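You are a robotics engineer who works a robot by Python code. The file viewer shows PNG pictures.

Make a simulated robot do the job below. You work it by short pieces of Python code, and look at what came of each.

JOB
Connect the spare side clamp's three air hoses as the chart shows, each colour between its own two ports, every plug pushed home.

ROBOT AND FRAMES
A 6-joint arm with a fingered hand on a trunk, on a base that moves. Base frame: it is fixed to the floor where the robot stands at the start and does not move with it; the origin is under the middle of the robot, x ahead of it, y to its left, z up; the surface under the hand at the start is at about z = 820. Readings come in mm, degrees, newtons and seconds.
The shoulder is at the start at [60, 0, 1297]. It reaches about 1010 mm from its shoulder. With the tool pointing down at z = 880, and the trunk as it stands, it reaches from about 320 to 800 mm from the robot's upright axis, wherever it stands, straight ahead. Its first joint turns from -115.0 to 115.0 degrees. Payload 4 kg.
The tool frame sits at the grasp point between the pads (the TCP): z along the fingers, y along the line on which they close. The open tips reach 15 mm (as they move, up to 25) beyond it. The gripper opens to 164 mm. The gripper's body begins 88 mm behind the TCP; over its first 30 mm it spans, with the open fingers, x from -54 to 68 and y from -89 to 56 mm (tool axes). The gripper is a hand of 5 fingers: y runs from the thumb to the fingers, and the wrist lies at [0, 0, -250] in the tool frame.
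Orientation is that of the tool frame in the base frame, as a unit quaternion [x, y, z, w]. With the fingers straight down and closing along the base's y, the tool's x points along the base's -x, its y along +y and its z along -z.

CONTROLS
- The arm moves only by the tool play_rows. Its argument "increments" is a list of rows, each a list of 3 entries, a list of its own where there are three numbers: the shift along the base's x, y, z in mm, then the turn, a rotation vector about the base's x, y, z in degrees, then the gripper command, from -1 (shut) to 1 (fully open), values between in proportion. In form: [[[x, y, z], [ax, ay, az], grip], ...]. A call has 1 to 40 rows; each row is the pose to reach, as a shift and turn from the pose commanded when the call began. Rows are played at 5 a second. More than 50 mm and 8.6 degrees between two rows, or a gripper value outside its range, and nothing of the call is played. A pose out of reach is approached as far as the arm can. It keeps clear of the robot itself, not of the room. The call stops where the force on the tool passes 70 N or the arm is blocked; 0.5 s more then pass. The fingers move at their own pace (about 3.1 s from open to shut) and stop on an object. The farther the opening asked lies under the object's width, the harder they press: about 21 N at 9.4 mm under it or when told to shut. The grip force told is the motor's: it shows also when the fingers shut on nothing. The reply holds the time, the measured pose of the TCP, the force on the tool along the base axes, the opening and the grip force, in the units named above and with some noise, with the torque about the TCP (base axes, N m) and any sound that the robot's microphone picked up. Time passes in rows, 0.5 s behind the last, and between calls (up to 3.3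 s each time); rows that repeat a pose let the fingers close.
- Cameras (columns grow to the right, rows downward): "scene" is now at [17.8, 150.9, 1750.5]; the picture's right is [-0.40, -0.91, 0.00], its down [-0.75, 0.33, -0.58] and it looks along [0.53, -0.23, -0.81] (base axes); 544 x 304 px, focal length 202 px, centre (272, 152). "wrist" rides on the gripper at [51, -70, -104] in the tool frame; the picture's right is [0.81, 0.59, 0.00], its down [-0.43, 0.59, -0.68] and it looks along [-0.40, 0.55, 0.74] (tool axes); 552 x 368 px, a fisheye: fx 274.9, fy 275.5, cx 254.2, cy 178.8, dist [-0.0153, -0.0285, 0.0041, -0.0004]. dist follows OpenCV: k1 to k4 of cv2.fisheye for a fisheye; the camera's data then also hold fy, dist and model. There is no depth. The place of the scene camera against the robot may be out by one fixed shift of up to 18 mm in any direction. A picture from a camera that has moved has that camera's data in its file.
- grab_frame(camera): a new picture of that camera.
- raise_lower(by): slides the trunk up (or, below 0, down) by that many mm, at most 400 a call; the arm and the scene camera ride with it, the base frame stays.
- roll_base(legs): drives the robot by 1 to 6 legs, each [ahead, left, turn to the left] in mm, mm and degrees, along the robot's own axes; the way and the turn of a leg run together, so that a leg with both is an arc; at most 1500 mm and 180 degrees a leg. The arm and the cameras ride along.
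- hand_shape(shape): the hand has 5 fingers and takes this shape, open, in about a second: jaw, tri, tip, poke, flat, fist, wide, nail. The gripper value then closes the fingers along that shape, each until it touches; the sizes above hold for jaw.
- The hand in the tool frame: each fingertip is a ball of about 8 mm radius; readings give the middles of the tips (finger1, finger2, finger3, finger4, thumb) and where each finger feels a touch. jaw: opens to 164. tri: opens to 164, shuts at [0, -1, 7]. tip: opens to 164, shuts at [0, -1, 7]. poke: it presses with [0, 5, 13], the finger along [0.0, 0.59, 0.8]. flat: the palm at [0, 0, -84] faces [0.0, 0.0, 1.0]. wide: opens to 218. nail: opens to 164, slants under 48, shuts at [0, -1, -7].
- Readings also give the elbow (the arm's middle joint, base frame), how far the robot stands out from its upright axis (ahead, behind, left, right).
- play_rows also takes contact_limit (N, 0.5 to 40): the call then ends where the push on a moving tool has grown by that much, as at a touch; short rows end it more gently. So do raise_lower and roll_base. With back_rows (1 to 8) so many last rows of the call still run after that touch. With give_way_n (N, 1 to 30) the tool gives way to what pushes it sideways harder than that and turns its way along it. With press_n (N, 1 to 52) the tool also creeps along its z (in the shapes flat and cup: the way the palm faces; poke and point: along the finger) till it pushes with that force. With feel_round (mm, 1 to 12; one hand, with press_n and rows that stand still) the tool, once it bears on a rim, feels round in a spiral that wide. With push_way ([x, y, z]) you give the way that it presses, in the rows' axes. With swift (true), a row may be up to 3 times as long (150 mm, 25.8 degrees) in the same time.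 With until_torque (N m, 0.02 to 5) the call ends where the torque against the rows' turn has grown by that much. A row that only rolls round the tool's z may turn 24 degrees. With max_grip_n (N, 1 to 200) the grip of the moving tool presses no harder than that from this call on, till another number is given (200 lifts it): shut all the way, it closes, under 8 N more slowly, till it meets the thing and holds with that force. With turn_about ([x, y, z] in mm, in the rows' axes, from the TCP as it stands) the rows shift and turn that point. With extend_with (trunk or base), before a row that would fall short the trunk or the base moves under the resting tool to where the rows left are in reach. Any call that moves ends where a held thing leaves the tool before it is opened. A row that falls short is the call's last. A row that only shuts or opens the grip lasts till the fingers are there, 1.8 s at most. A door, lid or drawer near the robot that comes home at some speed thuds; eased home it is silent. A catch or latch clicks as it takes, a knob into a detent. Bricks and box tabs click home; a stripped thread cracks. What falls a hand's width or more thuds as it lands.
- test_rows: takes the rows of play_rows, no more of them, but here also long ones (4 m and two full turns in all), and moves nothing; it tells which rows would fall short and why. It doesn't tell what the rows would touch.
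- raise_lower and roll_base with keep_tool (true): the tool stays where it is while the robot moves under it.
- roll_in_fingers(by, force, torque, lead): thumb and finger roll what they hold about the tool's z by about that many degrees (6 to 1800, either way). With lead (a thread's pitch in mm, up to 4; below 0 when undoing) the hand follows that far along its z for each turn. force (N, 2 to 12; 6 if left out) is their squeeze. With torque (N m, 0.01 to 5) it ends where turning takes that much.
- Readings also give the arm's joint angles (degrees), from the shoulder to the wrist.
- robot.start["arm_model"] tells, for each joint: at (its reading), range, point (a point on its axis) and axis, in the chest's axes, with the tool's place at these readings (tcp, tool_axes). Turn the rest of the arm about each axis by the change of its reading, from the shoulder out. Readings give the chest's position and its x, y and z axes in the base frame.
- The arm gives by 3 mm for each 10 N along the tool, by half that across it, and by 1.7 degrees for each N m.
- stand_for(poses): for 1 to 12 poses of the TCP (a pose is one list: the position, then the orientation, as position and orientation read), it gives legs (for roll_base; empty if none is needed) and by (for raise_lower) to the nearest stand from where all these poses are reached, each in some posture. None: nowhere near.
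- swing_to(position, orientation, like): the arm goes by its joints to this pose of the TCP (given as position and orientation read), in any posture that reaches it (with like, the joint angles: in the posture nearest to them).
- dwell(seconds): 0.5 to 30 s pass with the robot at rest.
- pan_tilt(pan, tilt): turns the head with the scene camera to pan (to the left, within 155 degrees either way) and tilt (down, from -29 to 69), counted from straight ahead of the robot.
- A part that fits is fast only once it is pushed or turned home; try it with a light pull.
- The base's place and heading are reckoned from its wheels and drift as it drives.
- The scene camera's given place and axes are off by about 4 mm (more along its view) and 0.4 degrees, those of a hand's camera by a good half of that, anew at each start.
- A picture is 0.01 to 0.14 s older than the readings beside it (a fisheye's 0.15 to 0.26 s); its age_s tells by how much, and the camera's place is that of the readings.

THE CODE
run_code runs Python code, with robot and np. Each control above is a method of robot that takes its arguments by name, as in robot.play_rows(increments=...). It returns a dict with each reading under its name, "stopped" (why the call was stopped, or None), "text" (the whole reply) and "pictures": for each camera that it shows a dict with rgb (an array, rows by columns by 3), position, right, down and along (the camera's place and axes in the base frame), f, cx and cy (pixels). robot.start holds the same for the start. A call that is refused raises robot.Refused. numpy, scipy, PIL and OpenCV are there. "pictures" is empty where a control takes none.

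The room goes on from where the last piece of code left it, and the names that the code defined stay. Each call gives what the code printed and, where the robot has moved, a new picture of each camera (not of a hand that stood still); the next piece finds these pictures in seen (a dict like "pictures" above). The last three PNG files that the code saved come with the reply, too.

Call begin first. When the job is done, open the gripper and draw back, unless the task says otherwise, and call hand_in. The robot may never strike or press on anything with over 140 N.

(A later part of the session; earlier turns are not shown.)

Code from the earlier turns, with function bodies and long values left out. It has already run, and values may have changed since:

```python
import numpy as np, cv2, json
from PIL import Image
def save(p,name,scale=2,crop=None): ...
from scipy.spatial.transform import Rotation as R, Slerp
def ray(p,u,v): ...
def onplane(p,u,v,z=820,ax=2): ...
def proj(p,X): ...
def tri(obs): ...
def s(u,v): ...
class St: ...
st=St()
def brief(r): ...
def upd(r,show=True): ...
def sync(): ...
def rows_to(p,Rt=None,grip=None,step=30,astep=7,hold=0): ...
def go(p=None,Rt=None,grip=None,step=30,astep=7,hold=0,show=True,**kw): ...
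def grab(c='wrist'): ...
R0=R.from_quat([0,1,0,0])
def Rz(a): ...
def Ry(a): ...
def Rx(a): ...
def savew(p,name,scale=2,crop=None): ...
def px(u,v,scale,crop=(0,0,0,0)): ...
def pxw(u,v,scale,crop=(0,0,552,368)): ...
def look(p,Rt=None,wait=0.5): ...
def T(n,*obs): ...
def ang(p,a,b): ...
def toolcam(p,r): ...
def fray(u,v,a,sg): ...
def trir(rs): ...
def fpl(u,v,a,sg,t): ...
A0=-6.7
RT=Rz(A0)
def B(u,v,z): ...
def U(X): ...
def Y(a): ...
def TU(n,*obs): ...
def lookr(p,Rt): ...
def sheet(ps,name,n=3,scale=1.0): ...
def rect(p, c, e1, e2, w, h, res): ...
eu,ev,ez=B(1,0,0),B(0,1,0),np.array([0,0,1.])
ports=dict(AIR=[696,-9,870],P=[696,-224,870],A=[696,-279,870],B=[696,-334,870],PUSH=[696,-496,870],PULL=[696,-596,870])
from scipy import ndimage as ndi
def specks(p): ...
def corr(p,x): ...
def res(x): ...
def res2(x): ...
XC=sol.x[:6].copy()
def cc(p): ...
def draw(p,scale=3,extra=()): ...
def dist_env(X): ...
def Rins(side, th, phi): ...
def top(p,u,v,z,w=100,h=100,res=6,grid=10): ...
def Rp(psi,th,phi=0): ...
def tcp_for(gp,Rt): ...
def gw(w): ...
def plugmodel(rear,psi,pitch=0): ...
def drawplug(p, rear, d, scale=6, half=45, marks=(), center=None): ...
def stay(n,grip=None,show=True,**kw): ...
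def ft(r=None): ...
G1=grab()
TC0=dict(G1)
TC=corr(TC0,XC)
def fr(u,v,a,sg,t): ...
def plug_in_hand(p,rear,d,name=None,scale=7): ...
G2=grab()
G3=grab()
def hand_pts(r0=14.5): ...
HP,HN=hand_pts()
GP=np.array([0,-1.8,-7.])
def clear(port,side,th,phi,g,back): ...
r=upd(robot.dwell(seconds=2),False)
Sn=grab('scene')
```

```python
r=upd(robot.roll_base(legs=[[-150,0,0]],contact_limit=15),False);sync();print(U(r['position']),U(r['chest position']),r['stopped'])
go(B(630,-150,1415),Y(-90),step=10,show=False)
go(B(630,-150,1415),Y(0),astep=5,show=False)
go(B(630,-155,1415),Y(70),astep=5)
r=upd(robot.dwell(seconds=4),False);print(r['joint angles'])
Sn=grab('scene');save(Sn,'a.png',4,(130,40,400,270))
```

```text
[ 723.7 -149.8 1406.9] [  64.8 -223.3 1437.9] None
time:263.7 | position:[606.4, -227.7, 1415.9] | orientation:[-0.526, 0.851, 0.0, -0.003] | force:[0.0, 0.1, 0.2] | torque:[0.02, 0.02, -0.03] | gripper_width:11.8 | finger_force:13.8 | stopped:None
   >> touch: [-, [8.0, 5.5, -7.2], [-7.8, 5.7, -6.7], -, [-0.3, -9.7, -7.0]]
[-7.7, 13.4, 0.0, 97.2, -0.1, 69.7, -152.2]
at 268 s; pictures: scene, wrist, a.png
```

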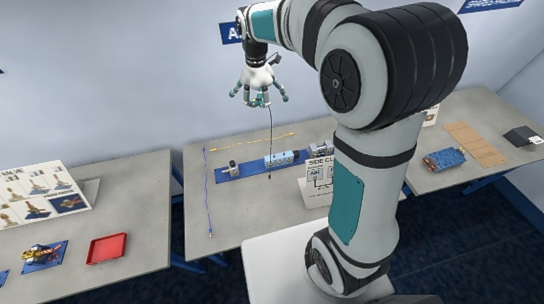

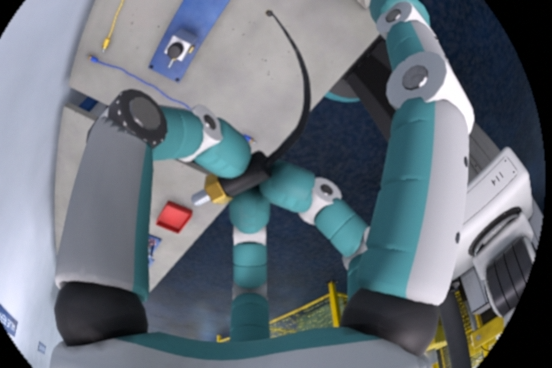

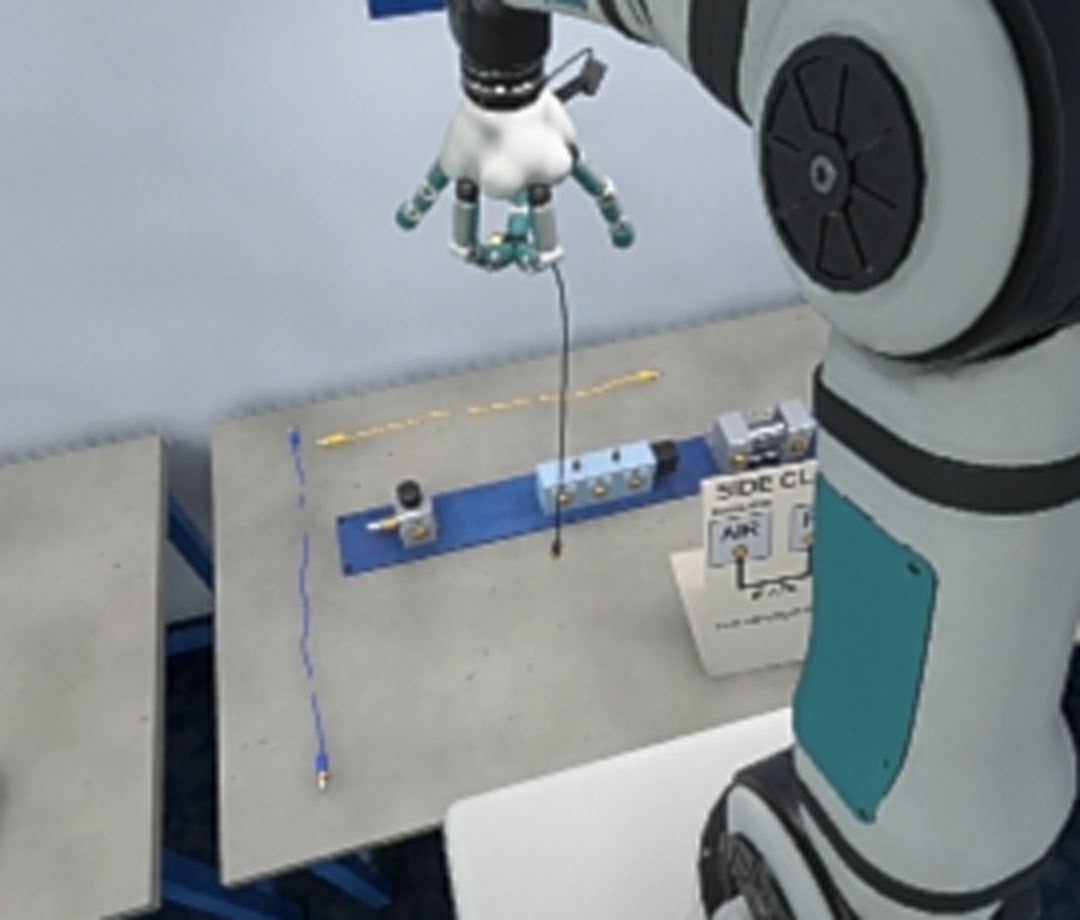

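```python
def trunk(by,show=False,**kw):
    r=upd(robot.raise_lower(by=by,**kw),show);sync()
    if r['stopped']: brief(r)
    return r
go(B(625,-140,1335),Y(70),step=8,show=False)
go(B(520,-150,1290),Y(75),step=12,show=False)
trunk(-100)
go(B(450,-140,1150),Y(75),step=12,show=False)
trunk(-100)
go(B(450,-60,1000),Y(50),step=12,show=False)
trunk(-90)
go(B(540,-10,870),Y(0),step=12)
print(st.r['joint angles'],U(st.r['chest position']))
Sn=grab('scene');save(Sn,'a.png',4,(130,40,400,270))
```

```text
time:288.3 | position:[536.5, -72.9, 869.6] | orientation:[0.063, 0.998, -0.002, -0.004] | force:[-0.8, 0.4, -0.3] | torque:[-0.02, 0.01, -0.03] | gripper_width:12.2 | finger_force:13.5 | stopped:None
   >> touch: [-, [8.1, 4.8, -7.6], [-7.4, 5.2, -7.4], -, [0.1, -8.5, -6.3]]
[-27.2, 30.3, 0.0, 115.5, -0.1, 34.5, -62.3] [  63.6 -223.5 1149. ]
at 288 s; pictures: scene, wrist, a.png
```

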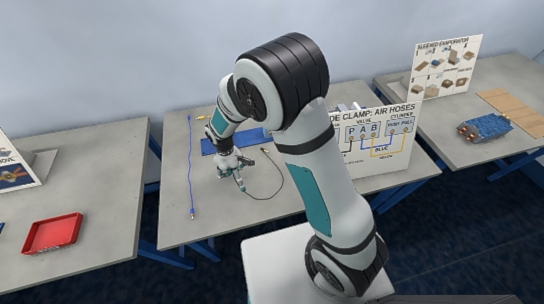

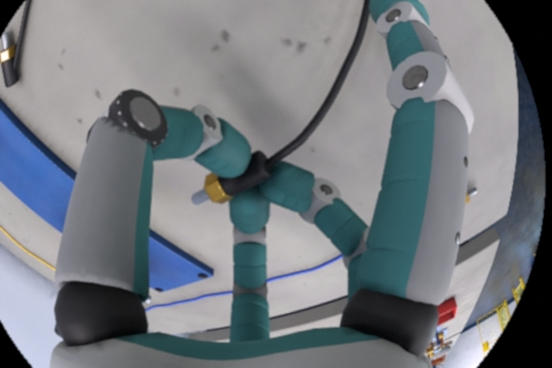

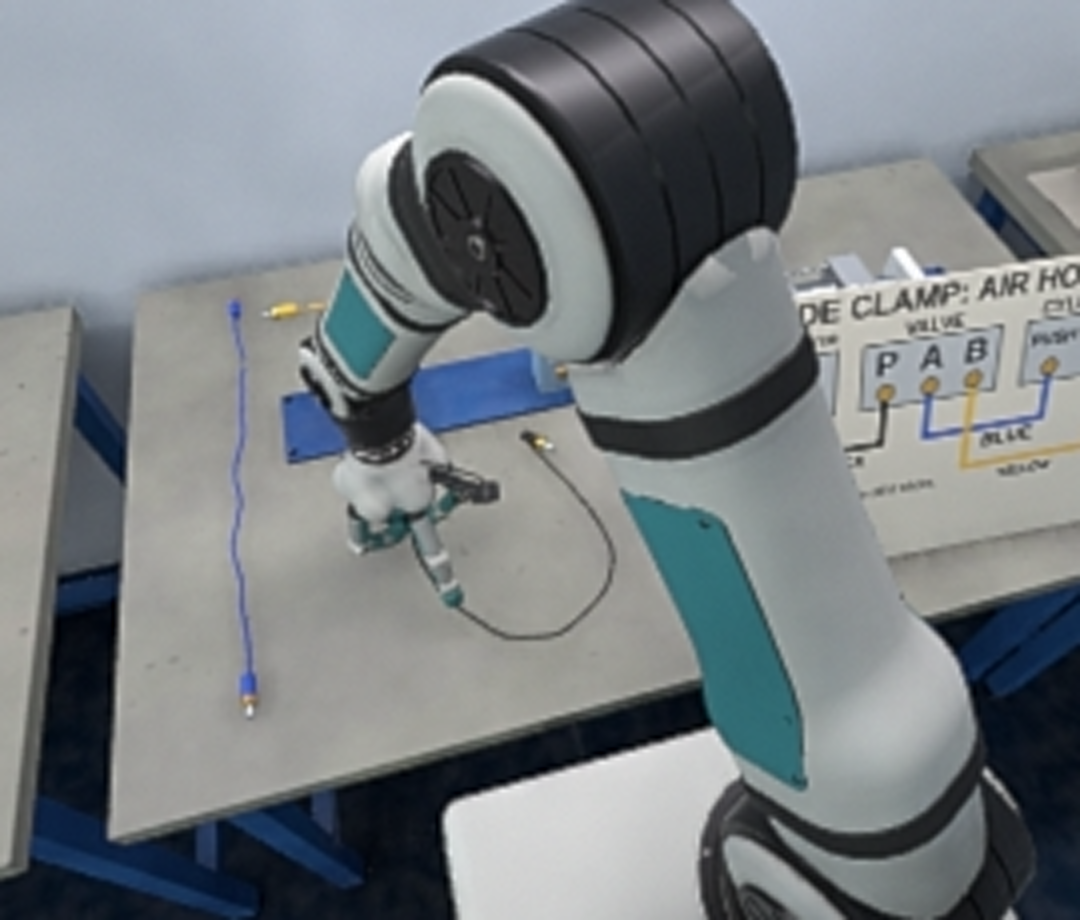

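```python
go(B(540,-10,835),Y(0),step=8,show=False)
r=go(B(540,-10,821),step=2,contact_limit=5);ft()
r=stay(4,gw(30));ft()
go(st.p+[0,0,40],step=10,show=False)
go(B(560,-60,940),Y(-54),grip=0.2,show=False)
L1=look(B(610,-170,900),Y(-54))
Image.fromarray(top(L1,620,-180,827.5,120,120,7,10)).save('a.png')
```

```text
time:290.8 | position:[534.9, -71.5, 833.4] | orientation:[0.062, 0.998, -0.002, -0.005] | force:[0.7, 0.3, 2.0] | torque:[-0.07, 0.18, 0.01] | gripper_width:11.8 | finger_force:13.4 | stopped:stopped in row 3: the force on the tool changed by as much as was asked; the commanded pose now lies on the row's line, as far along as the tool got
   >> touch: [-, [6.9, 6.5, -7.5], [-5.1, 5.8, -6.3], -, [0.2, -9.8, -7.0]]
   tips [[89.6, -28.7, 4.1], [7.5, 10.6, -8.1], [-7.0, 9.9, -8.3], [-99.6, -31.6, -0.2], [-0.1, -14.4, -8.5]]
time:292.7 | position:[535.0, -71.5, 832.9] | orientation:[0.061, 0.998, -0.002, -0.003] | force:[0.5, -0.1, 0.3] | torque:[0.01, -0.02, 0.0] | gripper_width:29.4 | finger_force:0.0 | stopped:None
   tips [[112.7, -37.0, -10.6], [14.1, 19.7, -6.7], [-13.0, 17.6, -7.2], [-109.1, -35.2, -7.0], [0.1, -22.9, -6.4]]
at 298 s; pictures: scene, wrist, a.png
```

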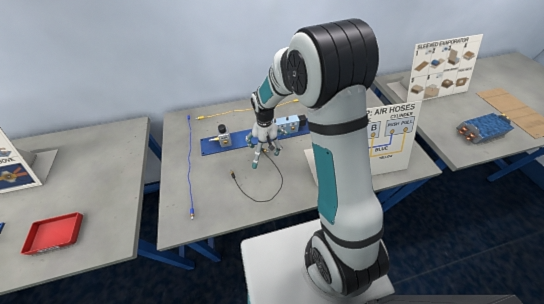

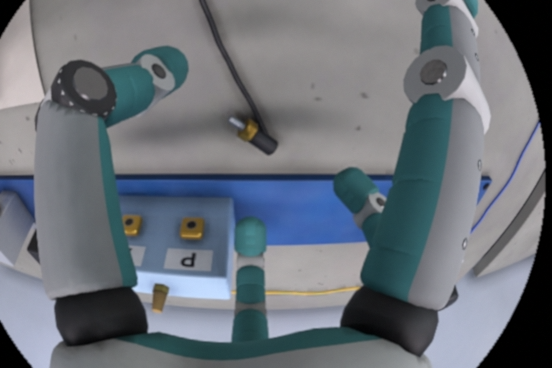

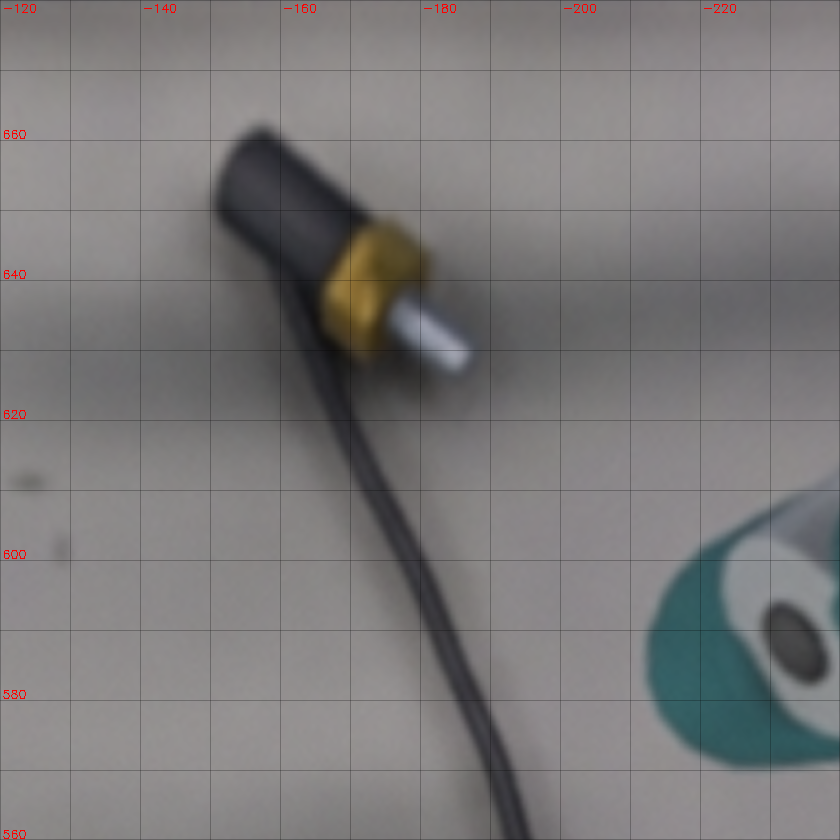

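```python
go(B(560,-80,930),Y(-70),show=False)
L2=look(B(535,-10,875),Y(-90))
Image.fromarray(top(L2,530,-10,827.5,80,110,8,5)).save('a.png')
```

```text
at 300 s; pictures: scene, wrist, a.png
```

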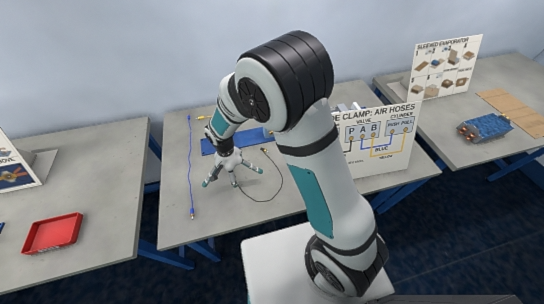

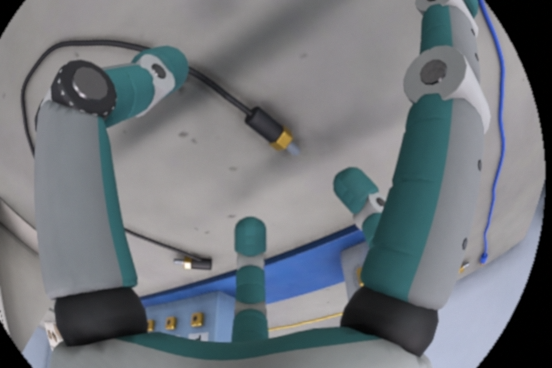

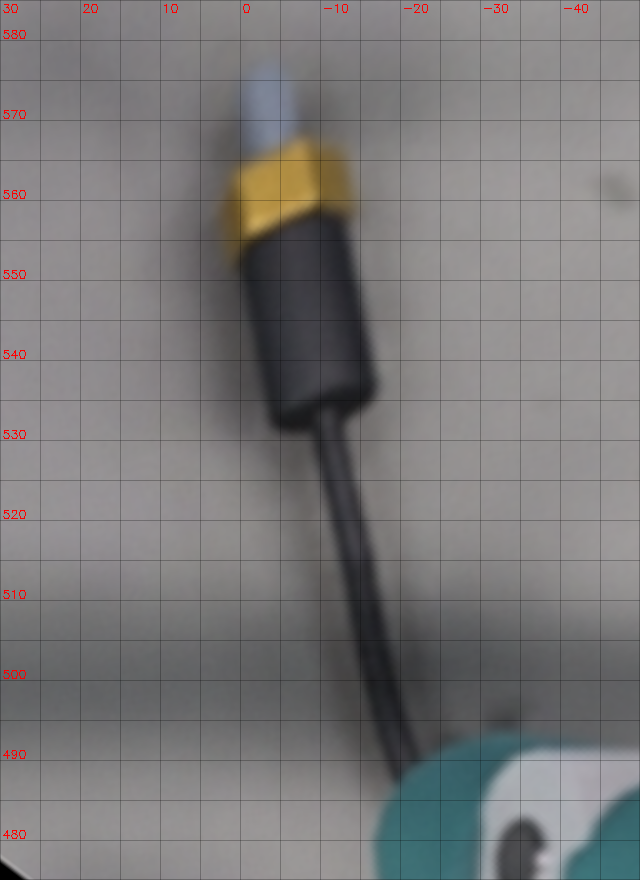

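```python
def Rs(psi,th=0,phi=0): return Rz(A0+psi)*Rx(phi)*Ry(-th)*Rz(-90)*R0
def side_tcp(rear,Rt,yr=12): return B(*rear)-Rt.apply([0,yr,-7])
Rk=Rs(9.2);rear=[533.5,-10.3,827.5]
go(side_tcp(rear,Rk)+[0,0,22],Rk,grip=gw(44),hold=6,show=False);ft()
L3=grab();Image.fromarray(drawplug(cc(L3),*plugmodel(rear,9.2))).save('a.png')
r=go(side_tcp(rear,Rk)+[0,0,-2],step=1.5,contact_limit=2);ft()
r=stay(3,press_n=3);ft();sync()
L4=grab();Image.fromarray(drawplug(cc(L4),*plugmodel(rear,9.2),half=70,scale=5)).save('b.png')
```

```text
tips [[111.9, -35.0, -10.1], [17.6, 22.4, -9.4], [-15.6, 22.4, -7.6], [-108.8, -36.6, -8.0], [0.0, -28.4, -8.2]]
time:305.3 | position:[516.7, -74.4, 823.5] | orientation:[0.692, 0.722, -0.003, 0.002] | force:[-0.1, -0.3, 0.7] | torque:[0.02, 0.05, 0.05] | gripper_width:43.1 | finger_force:0.0 | stopped:stopped in row 14: the force on the tool changed by as much as was asked; the commanded pose now lies on the row's line, as far along as the tool got
   tips [[109.5, -35.6, -7.6], [17.7, 24.3, -7.7], [-17.3, 24.2, -8.2], [-110.5, -36.6, -8.2], [0.7, -29.9, -7.4]]
time:306.2 | position:[517.0, -74.4, 823.8] | orientation:[0.692, 0.722, -0.003, 0.002] | force:[-0.4, 0.3, 2.5] | torque:[-0.01, 0.09, 0.01] | gripper_width:43.3 | finger_force:0.0 | stopped:None
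   tips [[109.5, -35.6, -7.6], [17.7, 24.3, -7.7], [-17.3, 24.2, -8.2], [-110.5, -36.6, -8.2], [0.7, -29.9, -7.4]]
at 306 s; pictures: scene, wrist, a.png, b.png
```

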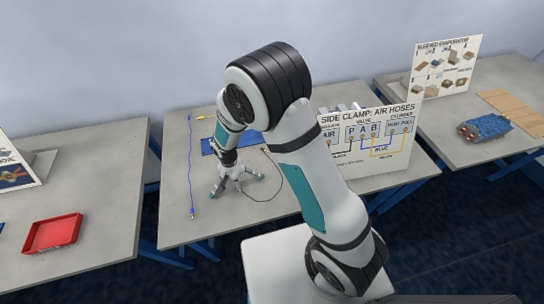

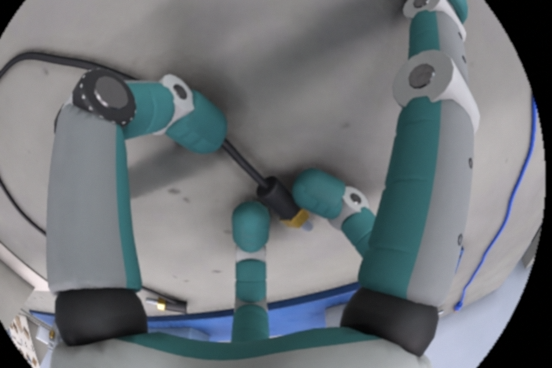

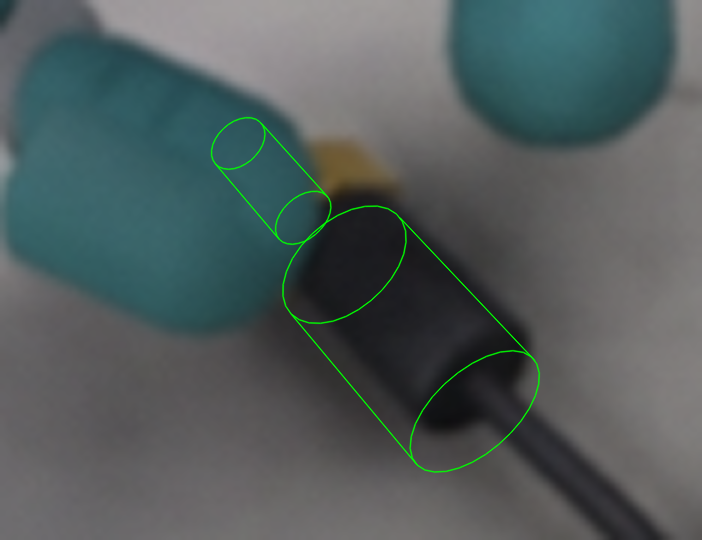

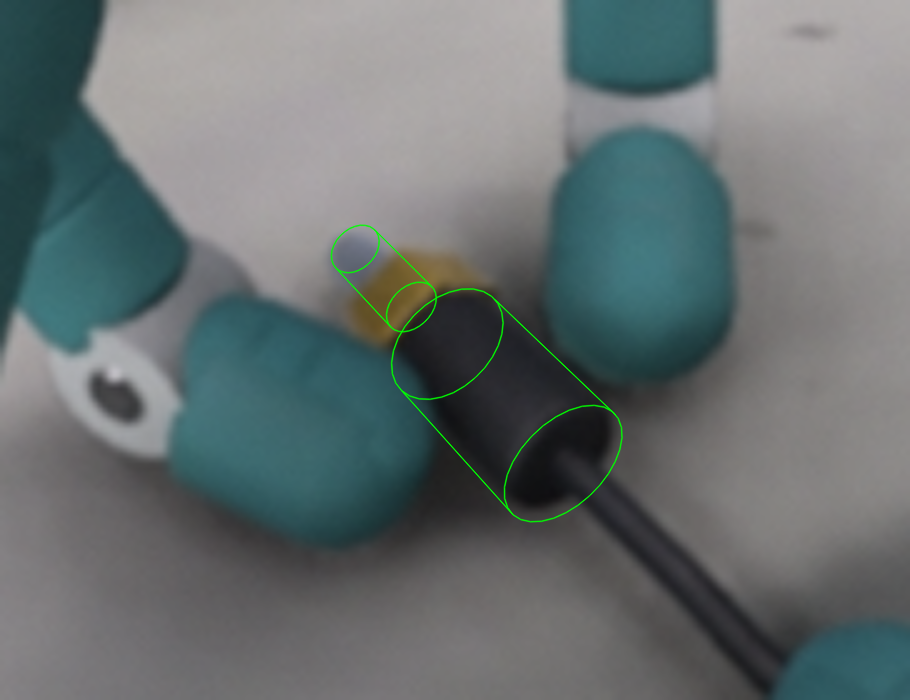

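```python
Rk=Rs(9.2,-5)
fp=B(*rear)+RT.apply([np.cos(np.radians(9.2))*12,np.sin(np.radians(9.2))*12,0])
tp=fp-Rk.apply([0,24,-7])
go(tp+[0,0,4],Rk,astep=2,hold=1,show=False)
r=go(tp+[0,0,-2],step=1,contact_limit=2);ft()
for w in(34,28,22):
    r=stay(4,gw(w),max_grip_n=6);ft()
L4=grab();Image.fromarray(drawplug(cc(L4),*plugmodel(rear,9.2),half=70,scale=5)).save('b.png')
```

```text
time:308.7 | position:[515.3, -73.4, 822.6] | orientation:[0.691, 0.722, -0.032, -0.029] | force:[0.3, 0.1, -0.5] | torque:[0.02, 0.0, 0.02] | gripper_width:43.5 | finger_force:0.0 | stopped:stopped in row 5: the force on the tool changed by as much as was asked; the commanded pose now lies on the row's line, as far along as the tool got
   tips [[109.5, -35.6, -7.6], [17.7, 24.3, -7.7], [-17.3, 24.2, -8.2], [-111.0, -37.2, -9.3], [0.5, -29.9, -7.4]]
time:310.4 | position:[515.3, -73.4, 822.7] | orientation:[0.691, 0.722, -0.032, -0.029] | force:[-0.5, 0.9, 0.6] | torque:[-0.06, 0.01, 0.01] | gripper_width:33.4 | finger_force:0.1 | stopped:None
   >> touch: [-, -, [-13.5, 21.4, 0.0], -, -]
   tips [[113.1, -37.0, -11.0], [15.3, 20.6, -7.3], [-14.6, 19.6, -6.6], [-112.1, -36.3, -10.3], [-0.3, -25.1, -7.0]]
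time:311.9 | position:[515.2, -73.4, 822.9] | orientation:[0.691, 0.722, -0.032, -0.029] | force:[-1.5, 0.0, 1.1] | torque:[0.05, 0.0, -0.01] | gripper_width:27.6 | finger_force:0.0 | stopped:None
   >> touch: [-, [7.6, 17.4, -3.9], [-6.7, 16.7, -5.4], -, -]
   tips [[113.1, -37.0, -11.0], [13.4, 17.8, -7.4], [-14.4, 17.4, -7.2], [-112.2, -37.2, -11.2], [-0.1, -22.1, -6.8]]
time:313.6 | position:[515.5, -73.4, 822.4] | orientation:[0.691, 0.722, -0.033, -0.03] | force:[-0.8, 0.1, 0.5] | torque:[0.0, -0.03, -0.01] | gripper_width:22.9 | finger_force:0.1 | stopped:None
   >> touch: [-, [7.0, 15.5, -6.0], [-7.3, 15.2, -5.8], -, -]
   tips [[108.8, -35.4, -6.3], [13.0, 15.2, -6.7], [-12.9, 14.4, -6.9], [-107.9, -35.2, -6.5], [0.7, -19.2, -7.7]]
at 314 s; pictures: scene, wrist, b.png
```

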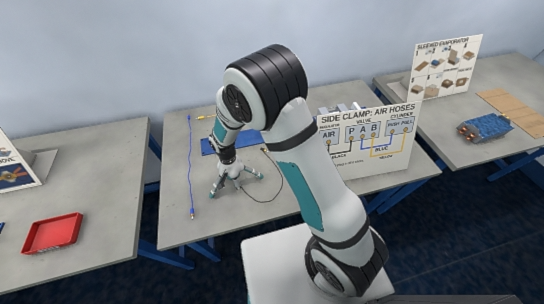

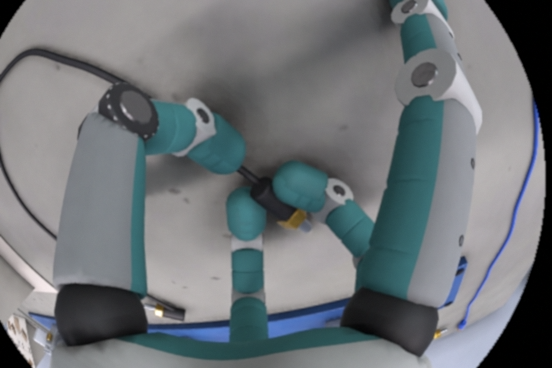

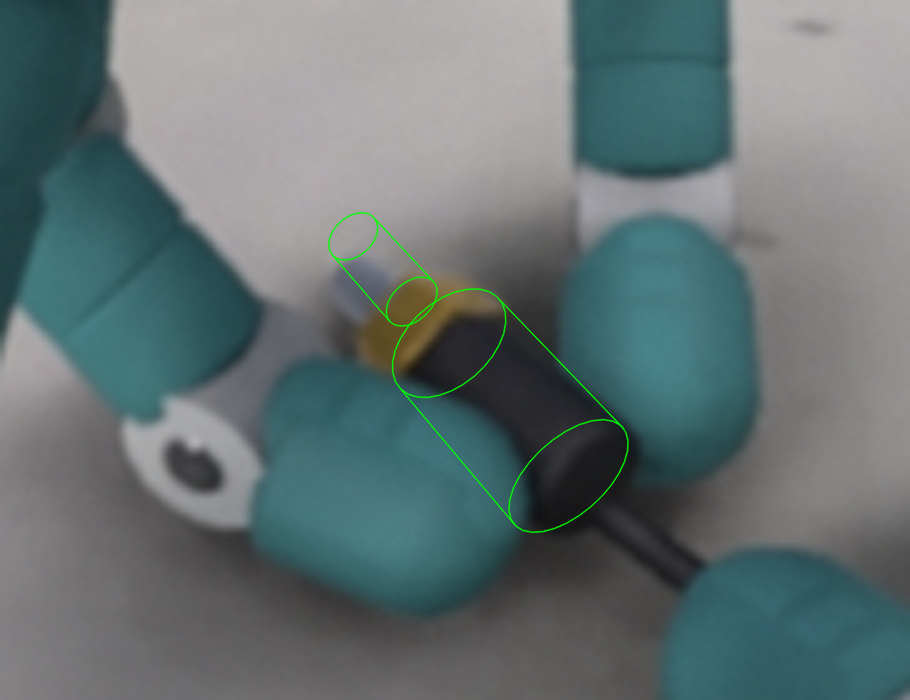

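```python
r=stay(3,gw(17));ft()
go(st.p+[0,0,6],step=1.5,hold=1);ft()
L5=grab()
go(st.p+[0,0,36],step=6,hold=3);ft()
L6=grab()
Image.fromarray(np.hstack([plug_in_hand(G,[0,7,-7],[0,1,0]) for G in(L5,L6)])).save('b.png')
```

```text
time:314.9 | position:[515.8, -72.3, 823.5] | orientation:[0.691, 0.722, -0.033, -0.03] | force:[-0.3, 1.6, 3.0] | torque:[-0.01, 0.09, -0.02] | gripper_width:18.4 | finger_force:0.2 | stopped:None
   >> touch: [[99.9, -32.1, 6.4], [7.3, 12.6, -7.2], [-7.1, 12.6, -6.6], [-99.4, -32.6, 5.8], -]
   tips [[99.9, -32.9, -1.0], [11.4, 11.9, -7.5], [-12.4, 12.9, -8.2], [-100.2, -31.7, 0.0], [-0.3, -13.6, -8.9]]
time:316.4 | position:[515.9, -71.9, 829.0] | orientation:[0.691, 0.722, -0.032, -0.029] | force:[-1.0, 0.3, 0.0] | torque:[0.01, 0.02, -0.01] | gripper_width:17.5 | finger_force:0.0 | stopped:None
   >> touch: [-, [6.9, 13.8, -5.8], [-5.5, 13.9, -6.3], -, -]
   tips [[112.8, -37.1, -10.8], [12.2, 14.3, -6.2], [-11.7, 14.0, -7.5], [-111.7, -35.9, -9.8], [-0.5, -16.0, -6.9]]
time:318.6 | position:[516.3, -72.9, 865.2] | orientation:[0.691, 0.722, -0.032, -0.029] | force:[0.2, 0.0, 0.8] | torque:[0.03, 0.0, 0.0] | gripper_width:17.6 | finger_force:0.0 | stopped:None
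   >> touch: [-, [7.0, 14.1, -6.1], [-7.2, 13.1, -5.9], -, -]
   tips [[112.8, -37.1, -10.8], [10.9, 14.7, -6.9], [-11.0, 12.8, -6.3], [-111.7, -35.9, -9.8], [0.7, -16.6, -7.8]]
at 319 s; pictures: scene, wrist, b.png
```

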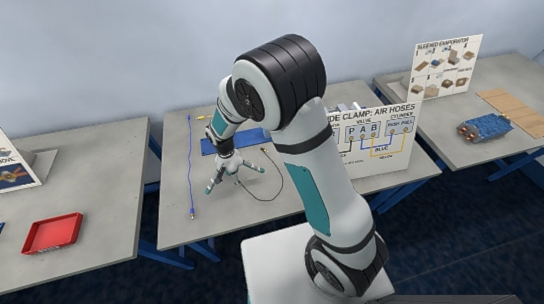

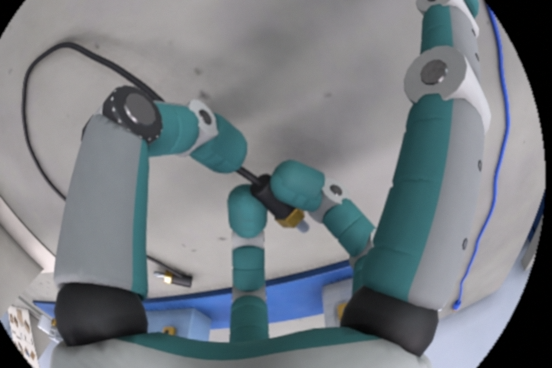

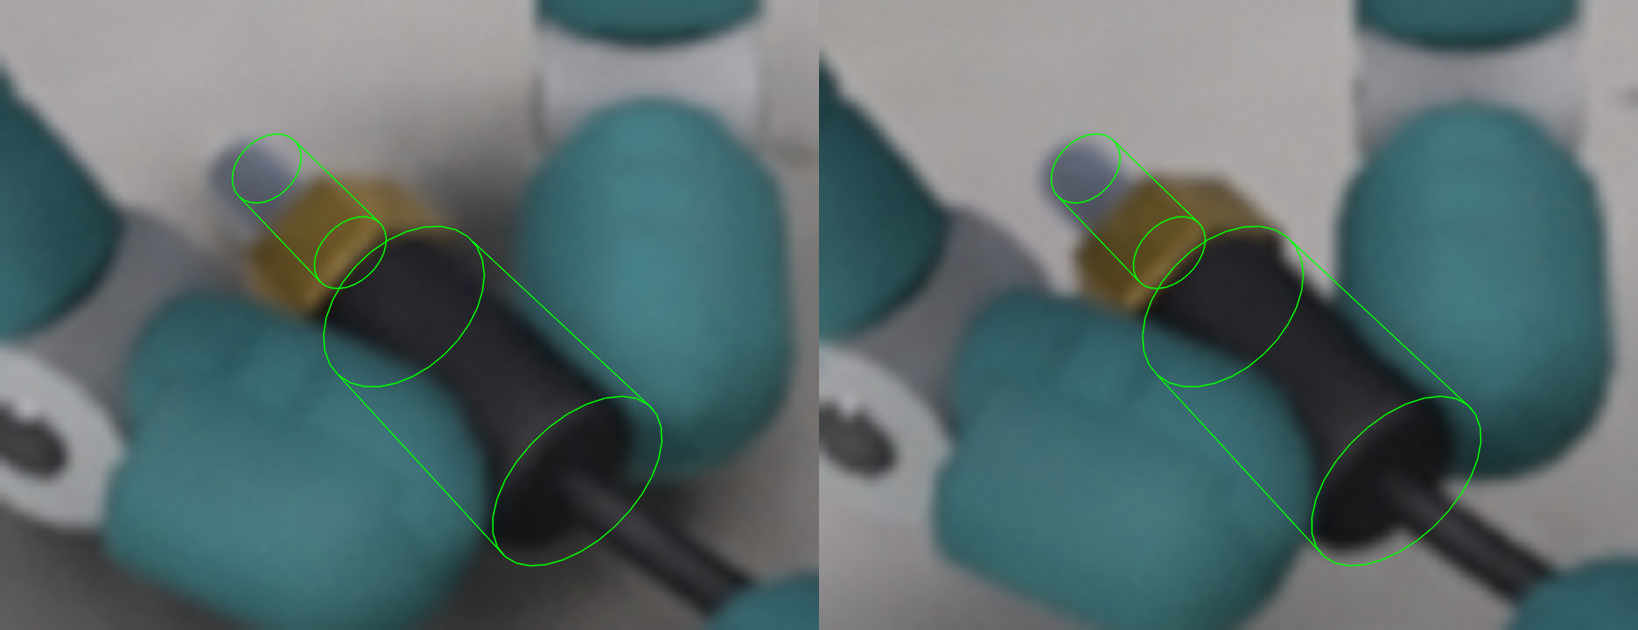

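```python
TIP=np.array([0.3,50.5,-7.]);A0c=0.25
def tip_to(uvz,Rt,**kw): return go(B(*uvz)-Rt.apply(TIP),Rt,**kw)
def tip_now(r=None):
    r=r or st.r;return U(np.array(r['position'])+R.from_quat(r['orientation']).apply(TIP))
def face(p,port,w=40,res=10):
    c=np.array(ports[port],float);im=rect(cc(p),B(*c),-ev,-ez,w,w,res).copy()
    n=im.shape[0]
    for k in range(-15,16,5):
        x=n//2+k*res;cv2.line(im,(x,0),(x,8),(255,0,0),1);cv2.line(im,(0,x),(8,x),(255,0,0),1)
    cv2.drawMarker(im,(n//2,n//2),(255,0,0),cv2.MARKER_CROSS,14,1);return im
def findhole(p,port,rad=7):
    c=np.array(ports[port],float);res=5;w=36
    im=rect(cc(p),B(*c),-ev,-ez,w,w,res).astype(float)
    g=im[...,0]+im[...,1]
    d=ndi.gaussian_filter(g,1.5*res)-ndi.gaussian_filter(g,3.5*res)
    yel=ndi.gaussian_filter(im[...,0]-im[...,2],4*res)
    yy,xx=(np.mgrid[:w*res,:w*res]+.5)/res-w/2
    d[(np.hypot(xx,yy)>rad)|(yel<10)]=1e9
    i=np.unravel_index(d.argmin(),d.shape)
    X=B(*c)-ev*xx[i]-ez*yy[i]
    return U(X),proj(cc(p),X),d[i]
Rk=Rs(A0c,0)
tip_to([640,-4,875],Rk,step=15,hold=3,show=False);M1=grab()
tip_to([668,-4,871],Rk,step=8,hold=3);M2=grab()
print(findhole(M1,'AIR'),findhole(M2,'AIR'))
Image.fromarray(np.hstack([face(M1,'AIR'),face(M2,'AIR')])).save('a.png')
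plug_in_hand(M2,TIP-[0,43.5,0],[0,1,0],'b.png');ft()
```

```text
time:322.4 | position:[613.6, -75.2, 863.9] | orientation:[0.743, 0.669, -0.001, 0.002] | force:[-0.4, -0.3, -1.0] | torque:[0.03, 0.04, 0.01] | gripper_width:17.5 | finger_force:0.0 | stopped:None
   >> touch: [-, [5.7, 14.1, -6.0], [-5.7, 13.4, -6.2], -, -]
(array([692.9,  -3.2, 871.4]), array([336.1, 258.6]), np.float64(-67.1197592971203)) (array([692.9,  -3. , 872.2]), array([320.4, 247.2]), np.float64(-71.39983204015792))
   tips [[112.8, -37.1, -10.8], [10.9, 14.7, -6.9], [-10.8, 14.0, -7.0], [-111.7, -35.9, -9.8], [-0.3, -17.0, -7.5]]
at 322 s; pictures: scene, wrist, a.png, b.png
```

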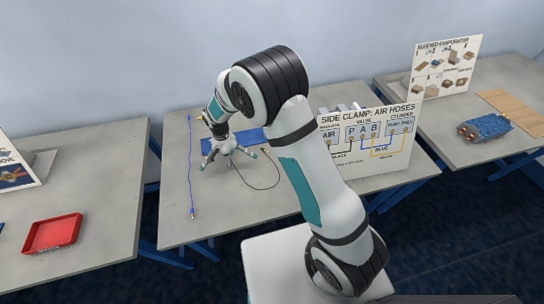

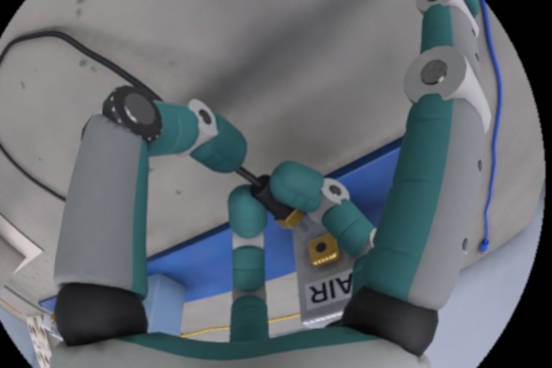

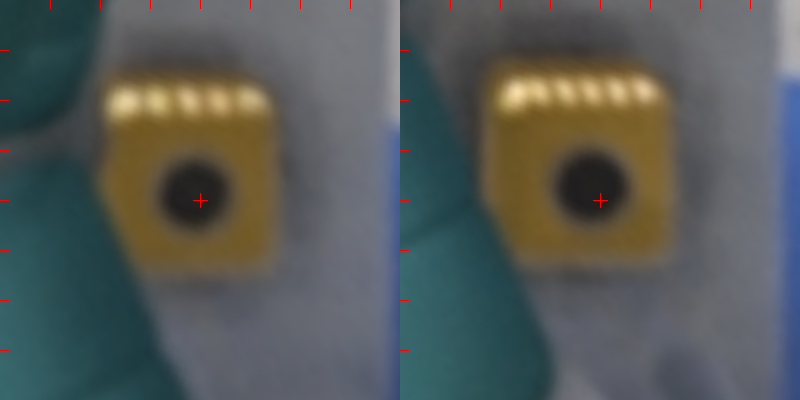

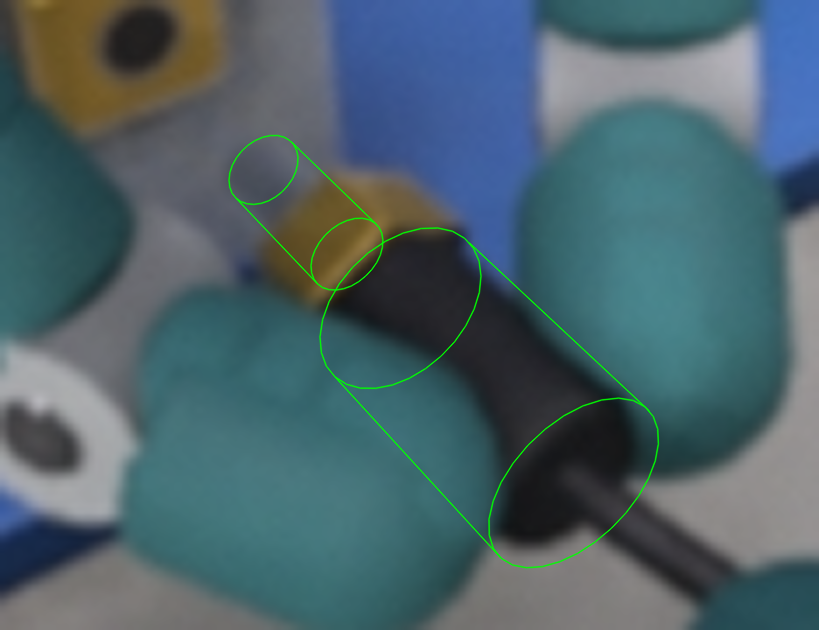

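```python
ports['AIR']=np.array([692.9,-3.1,871.6])
tip_to([688,-3.1,871.6],Rk,step=4,hold=3);M3=grab()
r=tip_to([699,-3.1,871.6],Rk,step=1,contact_limit=2.5);print(tip_now());ft()
M4=grab()
Image.fromarray(np.hstack([plug_in_hand(G,TIP-[0,43.5,0],[0,1,0]) for G in(M3,M4)])).save('b.png')
```

```text
time:324.7 | position:[634.3, -77.3, 864.0] | orientation:[0.743, 0.669, -0.001, 0.002] | force:[-0.8, 0.8, -0.9] | torque:[-0.03, 0.0, 0.0] | gripper_width:17.9 | finger_force:0.0 | stopped:None
   >> touch: [-, [6.1, 15.2, -5.8], [-5.6, 13.3, -5.8], -, -]
time:327.1 | position:[640.0, -77.7, 864.2] | orientation:[0.743, 0.669, -0.001, 0.002] | force:[-1.0, 0.5, -0.5] | torque:[-0.01, 0.01, -0.02] | gripper_width:17.4 | finger_force:0.1 | stopped:stopped in row 10: the force on the tool changed by as much as was asked; the commanded pose now lies on the row's line, as far along as the tool got
   >> touch: [-, [5.3, 12.8, -5.7], [-6.3, 12.8, -6.2], -, -]
[695.2  -1.6 871.3]
   tips [[112.8, -37.1, -10.8], [10.6, 13.5, -7.2], [-11.2, 13.2, -6.4], [-111.7, -35.9, -9.8], [-0.3, -17.0, -7.5]]
at 327 s; pictures: scene, wrist, b.png
```

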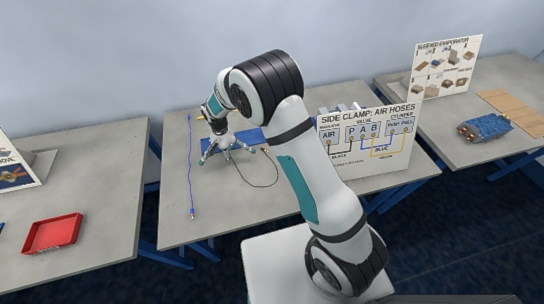

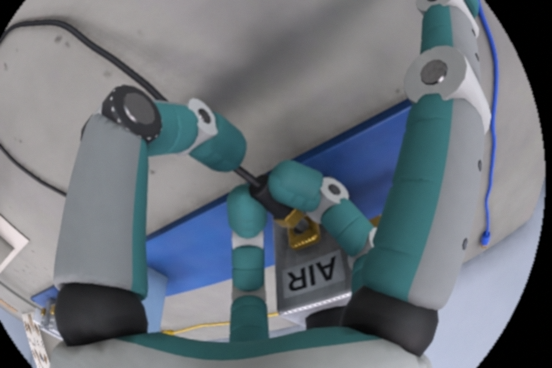

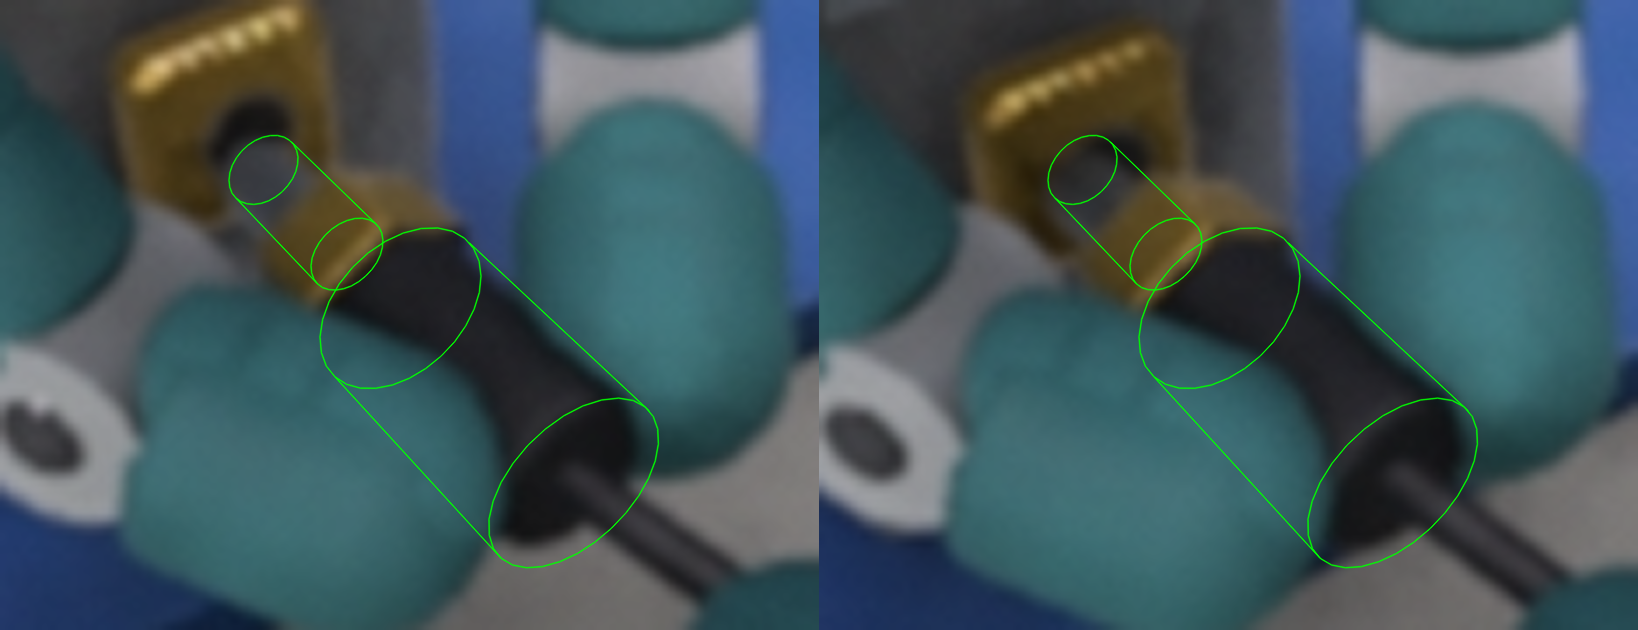

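```python
def avg(n=5):
    ps=[];qs=[];fs=[]
    for i in range(n):
        r=robot.dwell(seconds=0.5);ps.append(r['position']);qs.append(r['orientation']);fs.append(r['mean force'])
    st.r=r
    return np.mean(ps,0),R.from_quat(qs).mean(),U(np.mean(fs,0))
def rel(du=0,dv=0,dz=0,**kw): return go(st.p+B(du,dv,dz),**kw)
def state(tag=''):
    p,q,f=avg(3);print(tag,'tip',U(p+q.apply(TIP)),'F',f,'touch',st.r.get('touch'));return p,q,f
rel(-3,step=1.5,show=False);rel(0,-2.7,hold=2,show=False);state()
M3=grab()
r=rel(10,step=1,contact_limit=2.5);state();ft()
M4=grab()
Image.fromarray(np.hstack([plug_in_hand(G,TIP-[0,43.5,0],[0,1,0]) for G in(M3,M4)])).save('b.png')
```

```text
tip [692.7  -4.6 872.3] F [ 0.2  0.  -0.4] touch [None, [6.6, 12.8, -5.5], [-6.2, 12.4, -6.2], None, None]
time:332.8 | position:[644.4, -80.2, 863.2] | orientation:[0.743, 0.669, -0.001, 0.002] | force:[0.5, -0.1, 0.2] | torque:[0.02, 0.03, 0.04] | gripper_width:17.6 | finger_force:0.0 | stopped:stopped in row 10: the force on the tool changed by as much as was asked; the commanded pose now lies on the row's line, as far along as the tool got
   >> touch: [-, [7.4, 12.6, -6.0], [-6.4, 12.0, -6.4], -, -]
 tip [699.5  -3.6 870.3] F [ 0.6  0.4 -0.3] touch [None, [7.4, 13.0, -6.4], [-5.2, 12.1, -5.8], None, None]
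   tips [[112.8, -37.1, -10.8], [10.6, 13.2, -7.8], [-11.0, 13.4, -8.7], [-111.7, -35.9, -9.8], [-0.6, -17.0, -8.0]]
at 334 s; pictures: scene, wrist, b.png
```

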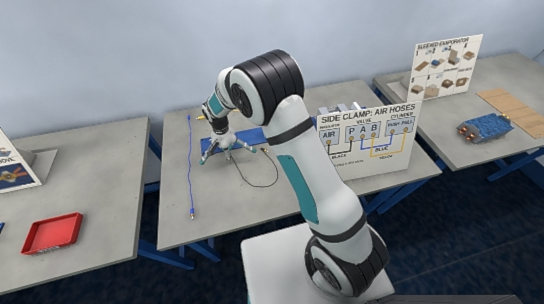

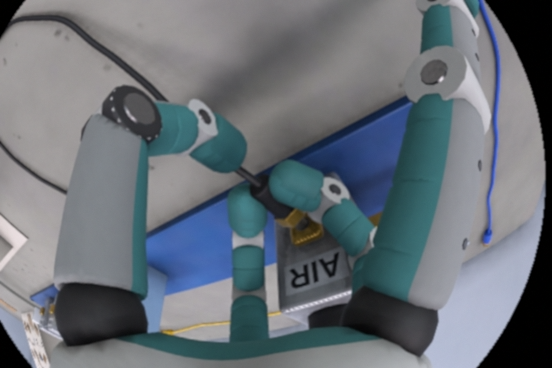

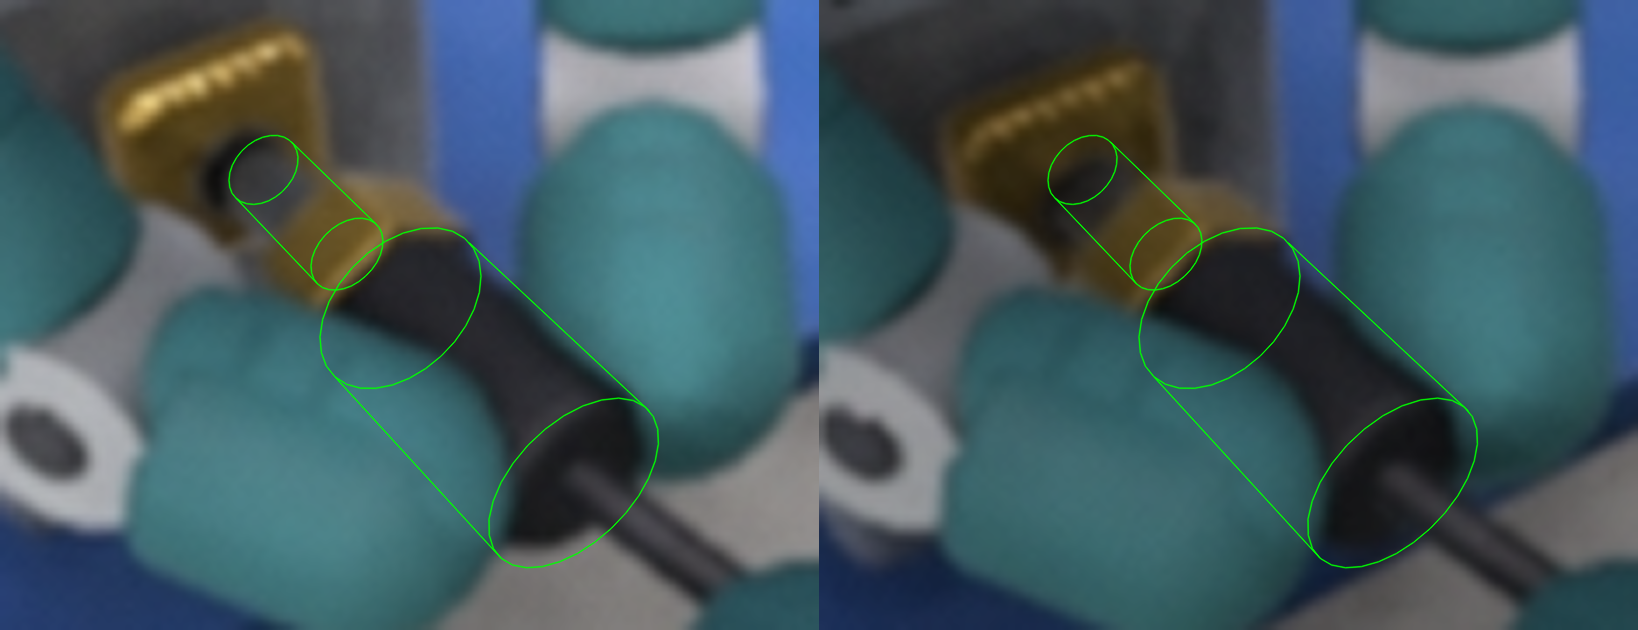

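```python
r=rel(9,step=1,contact_limit=6);state();ft()
M5=grab()
plug_in_hand(M5,TIP-[0,43.5,0],[0,1,0],'b.png');
```

```text
time:336.5 | position:[646.3, -80.6, 864.3] | orientation:[0.743, 0.669, -0.001, 0.002] | force:[-0.7, 0.0, 0.6] | torque:[-0.03, -0.03, 0.01] | gripper_width:16.7 | finger_force:0.1 | stopped:stopped in row 8: the force on the tool changed by as much as was asked; the commanded pose now lies on the row's line, as far along as the tool got
   >> touch: [-, [4.8, 12.1, -7.2], [-6.1, 12.3, -6.3], -, -]
 tip [701.5  -3.6 871.5] F [-0.8  0.1  0.1] touch [None, [5.6, 12.6, -7.7], [-6.2, 11.7, -5.7], None, None]
   tips [[112.8, -37.1, -10.8], [10.1, 13.2, -7.8], [-10.7, 12.8, -7.5], [-111.7, -35.9, -9.8], [0.0, -15.6, -7.0]]
at 338 s; pictures: scene, wrist, b.png
```

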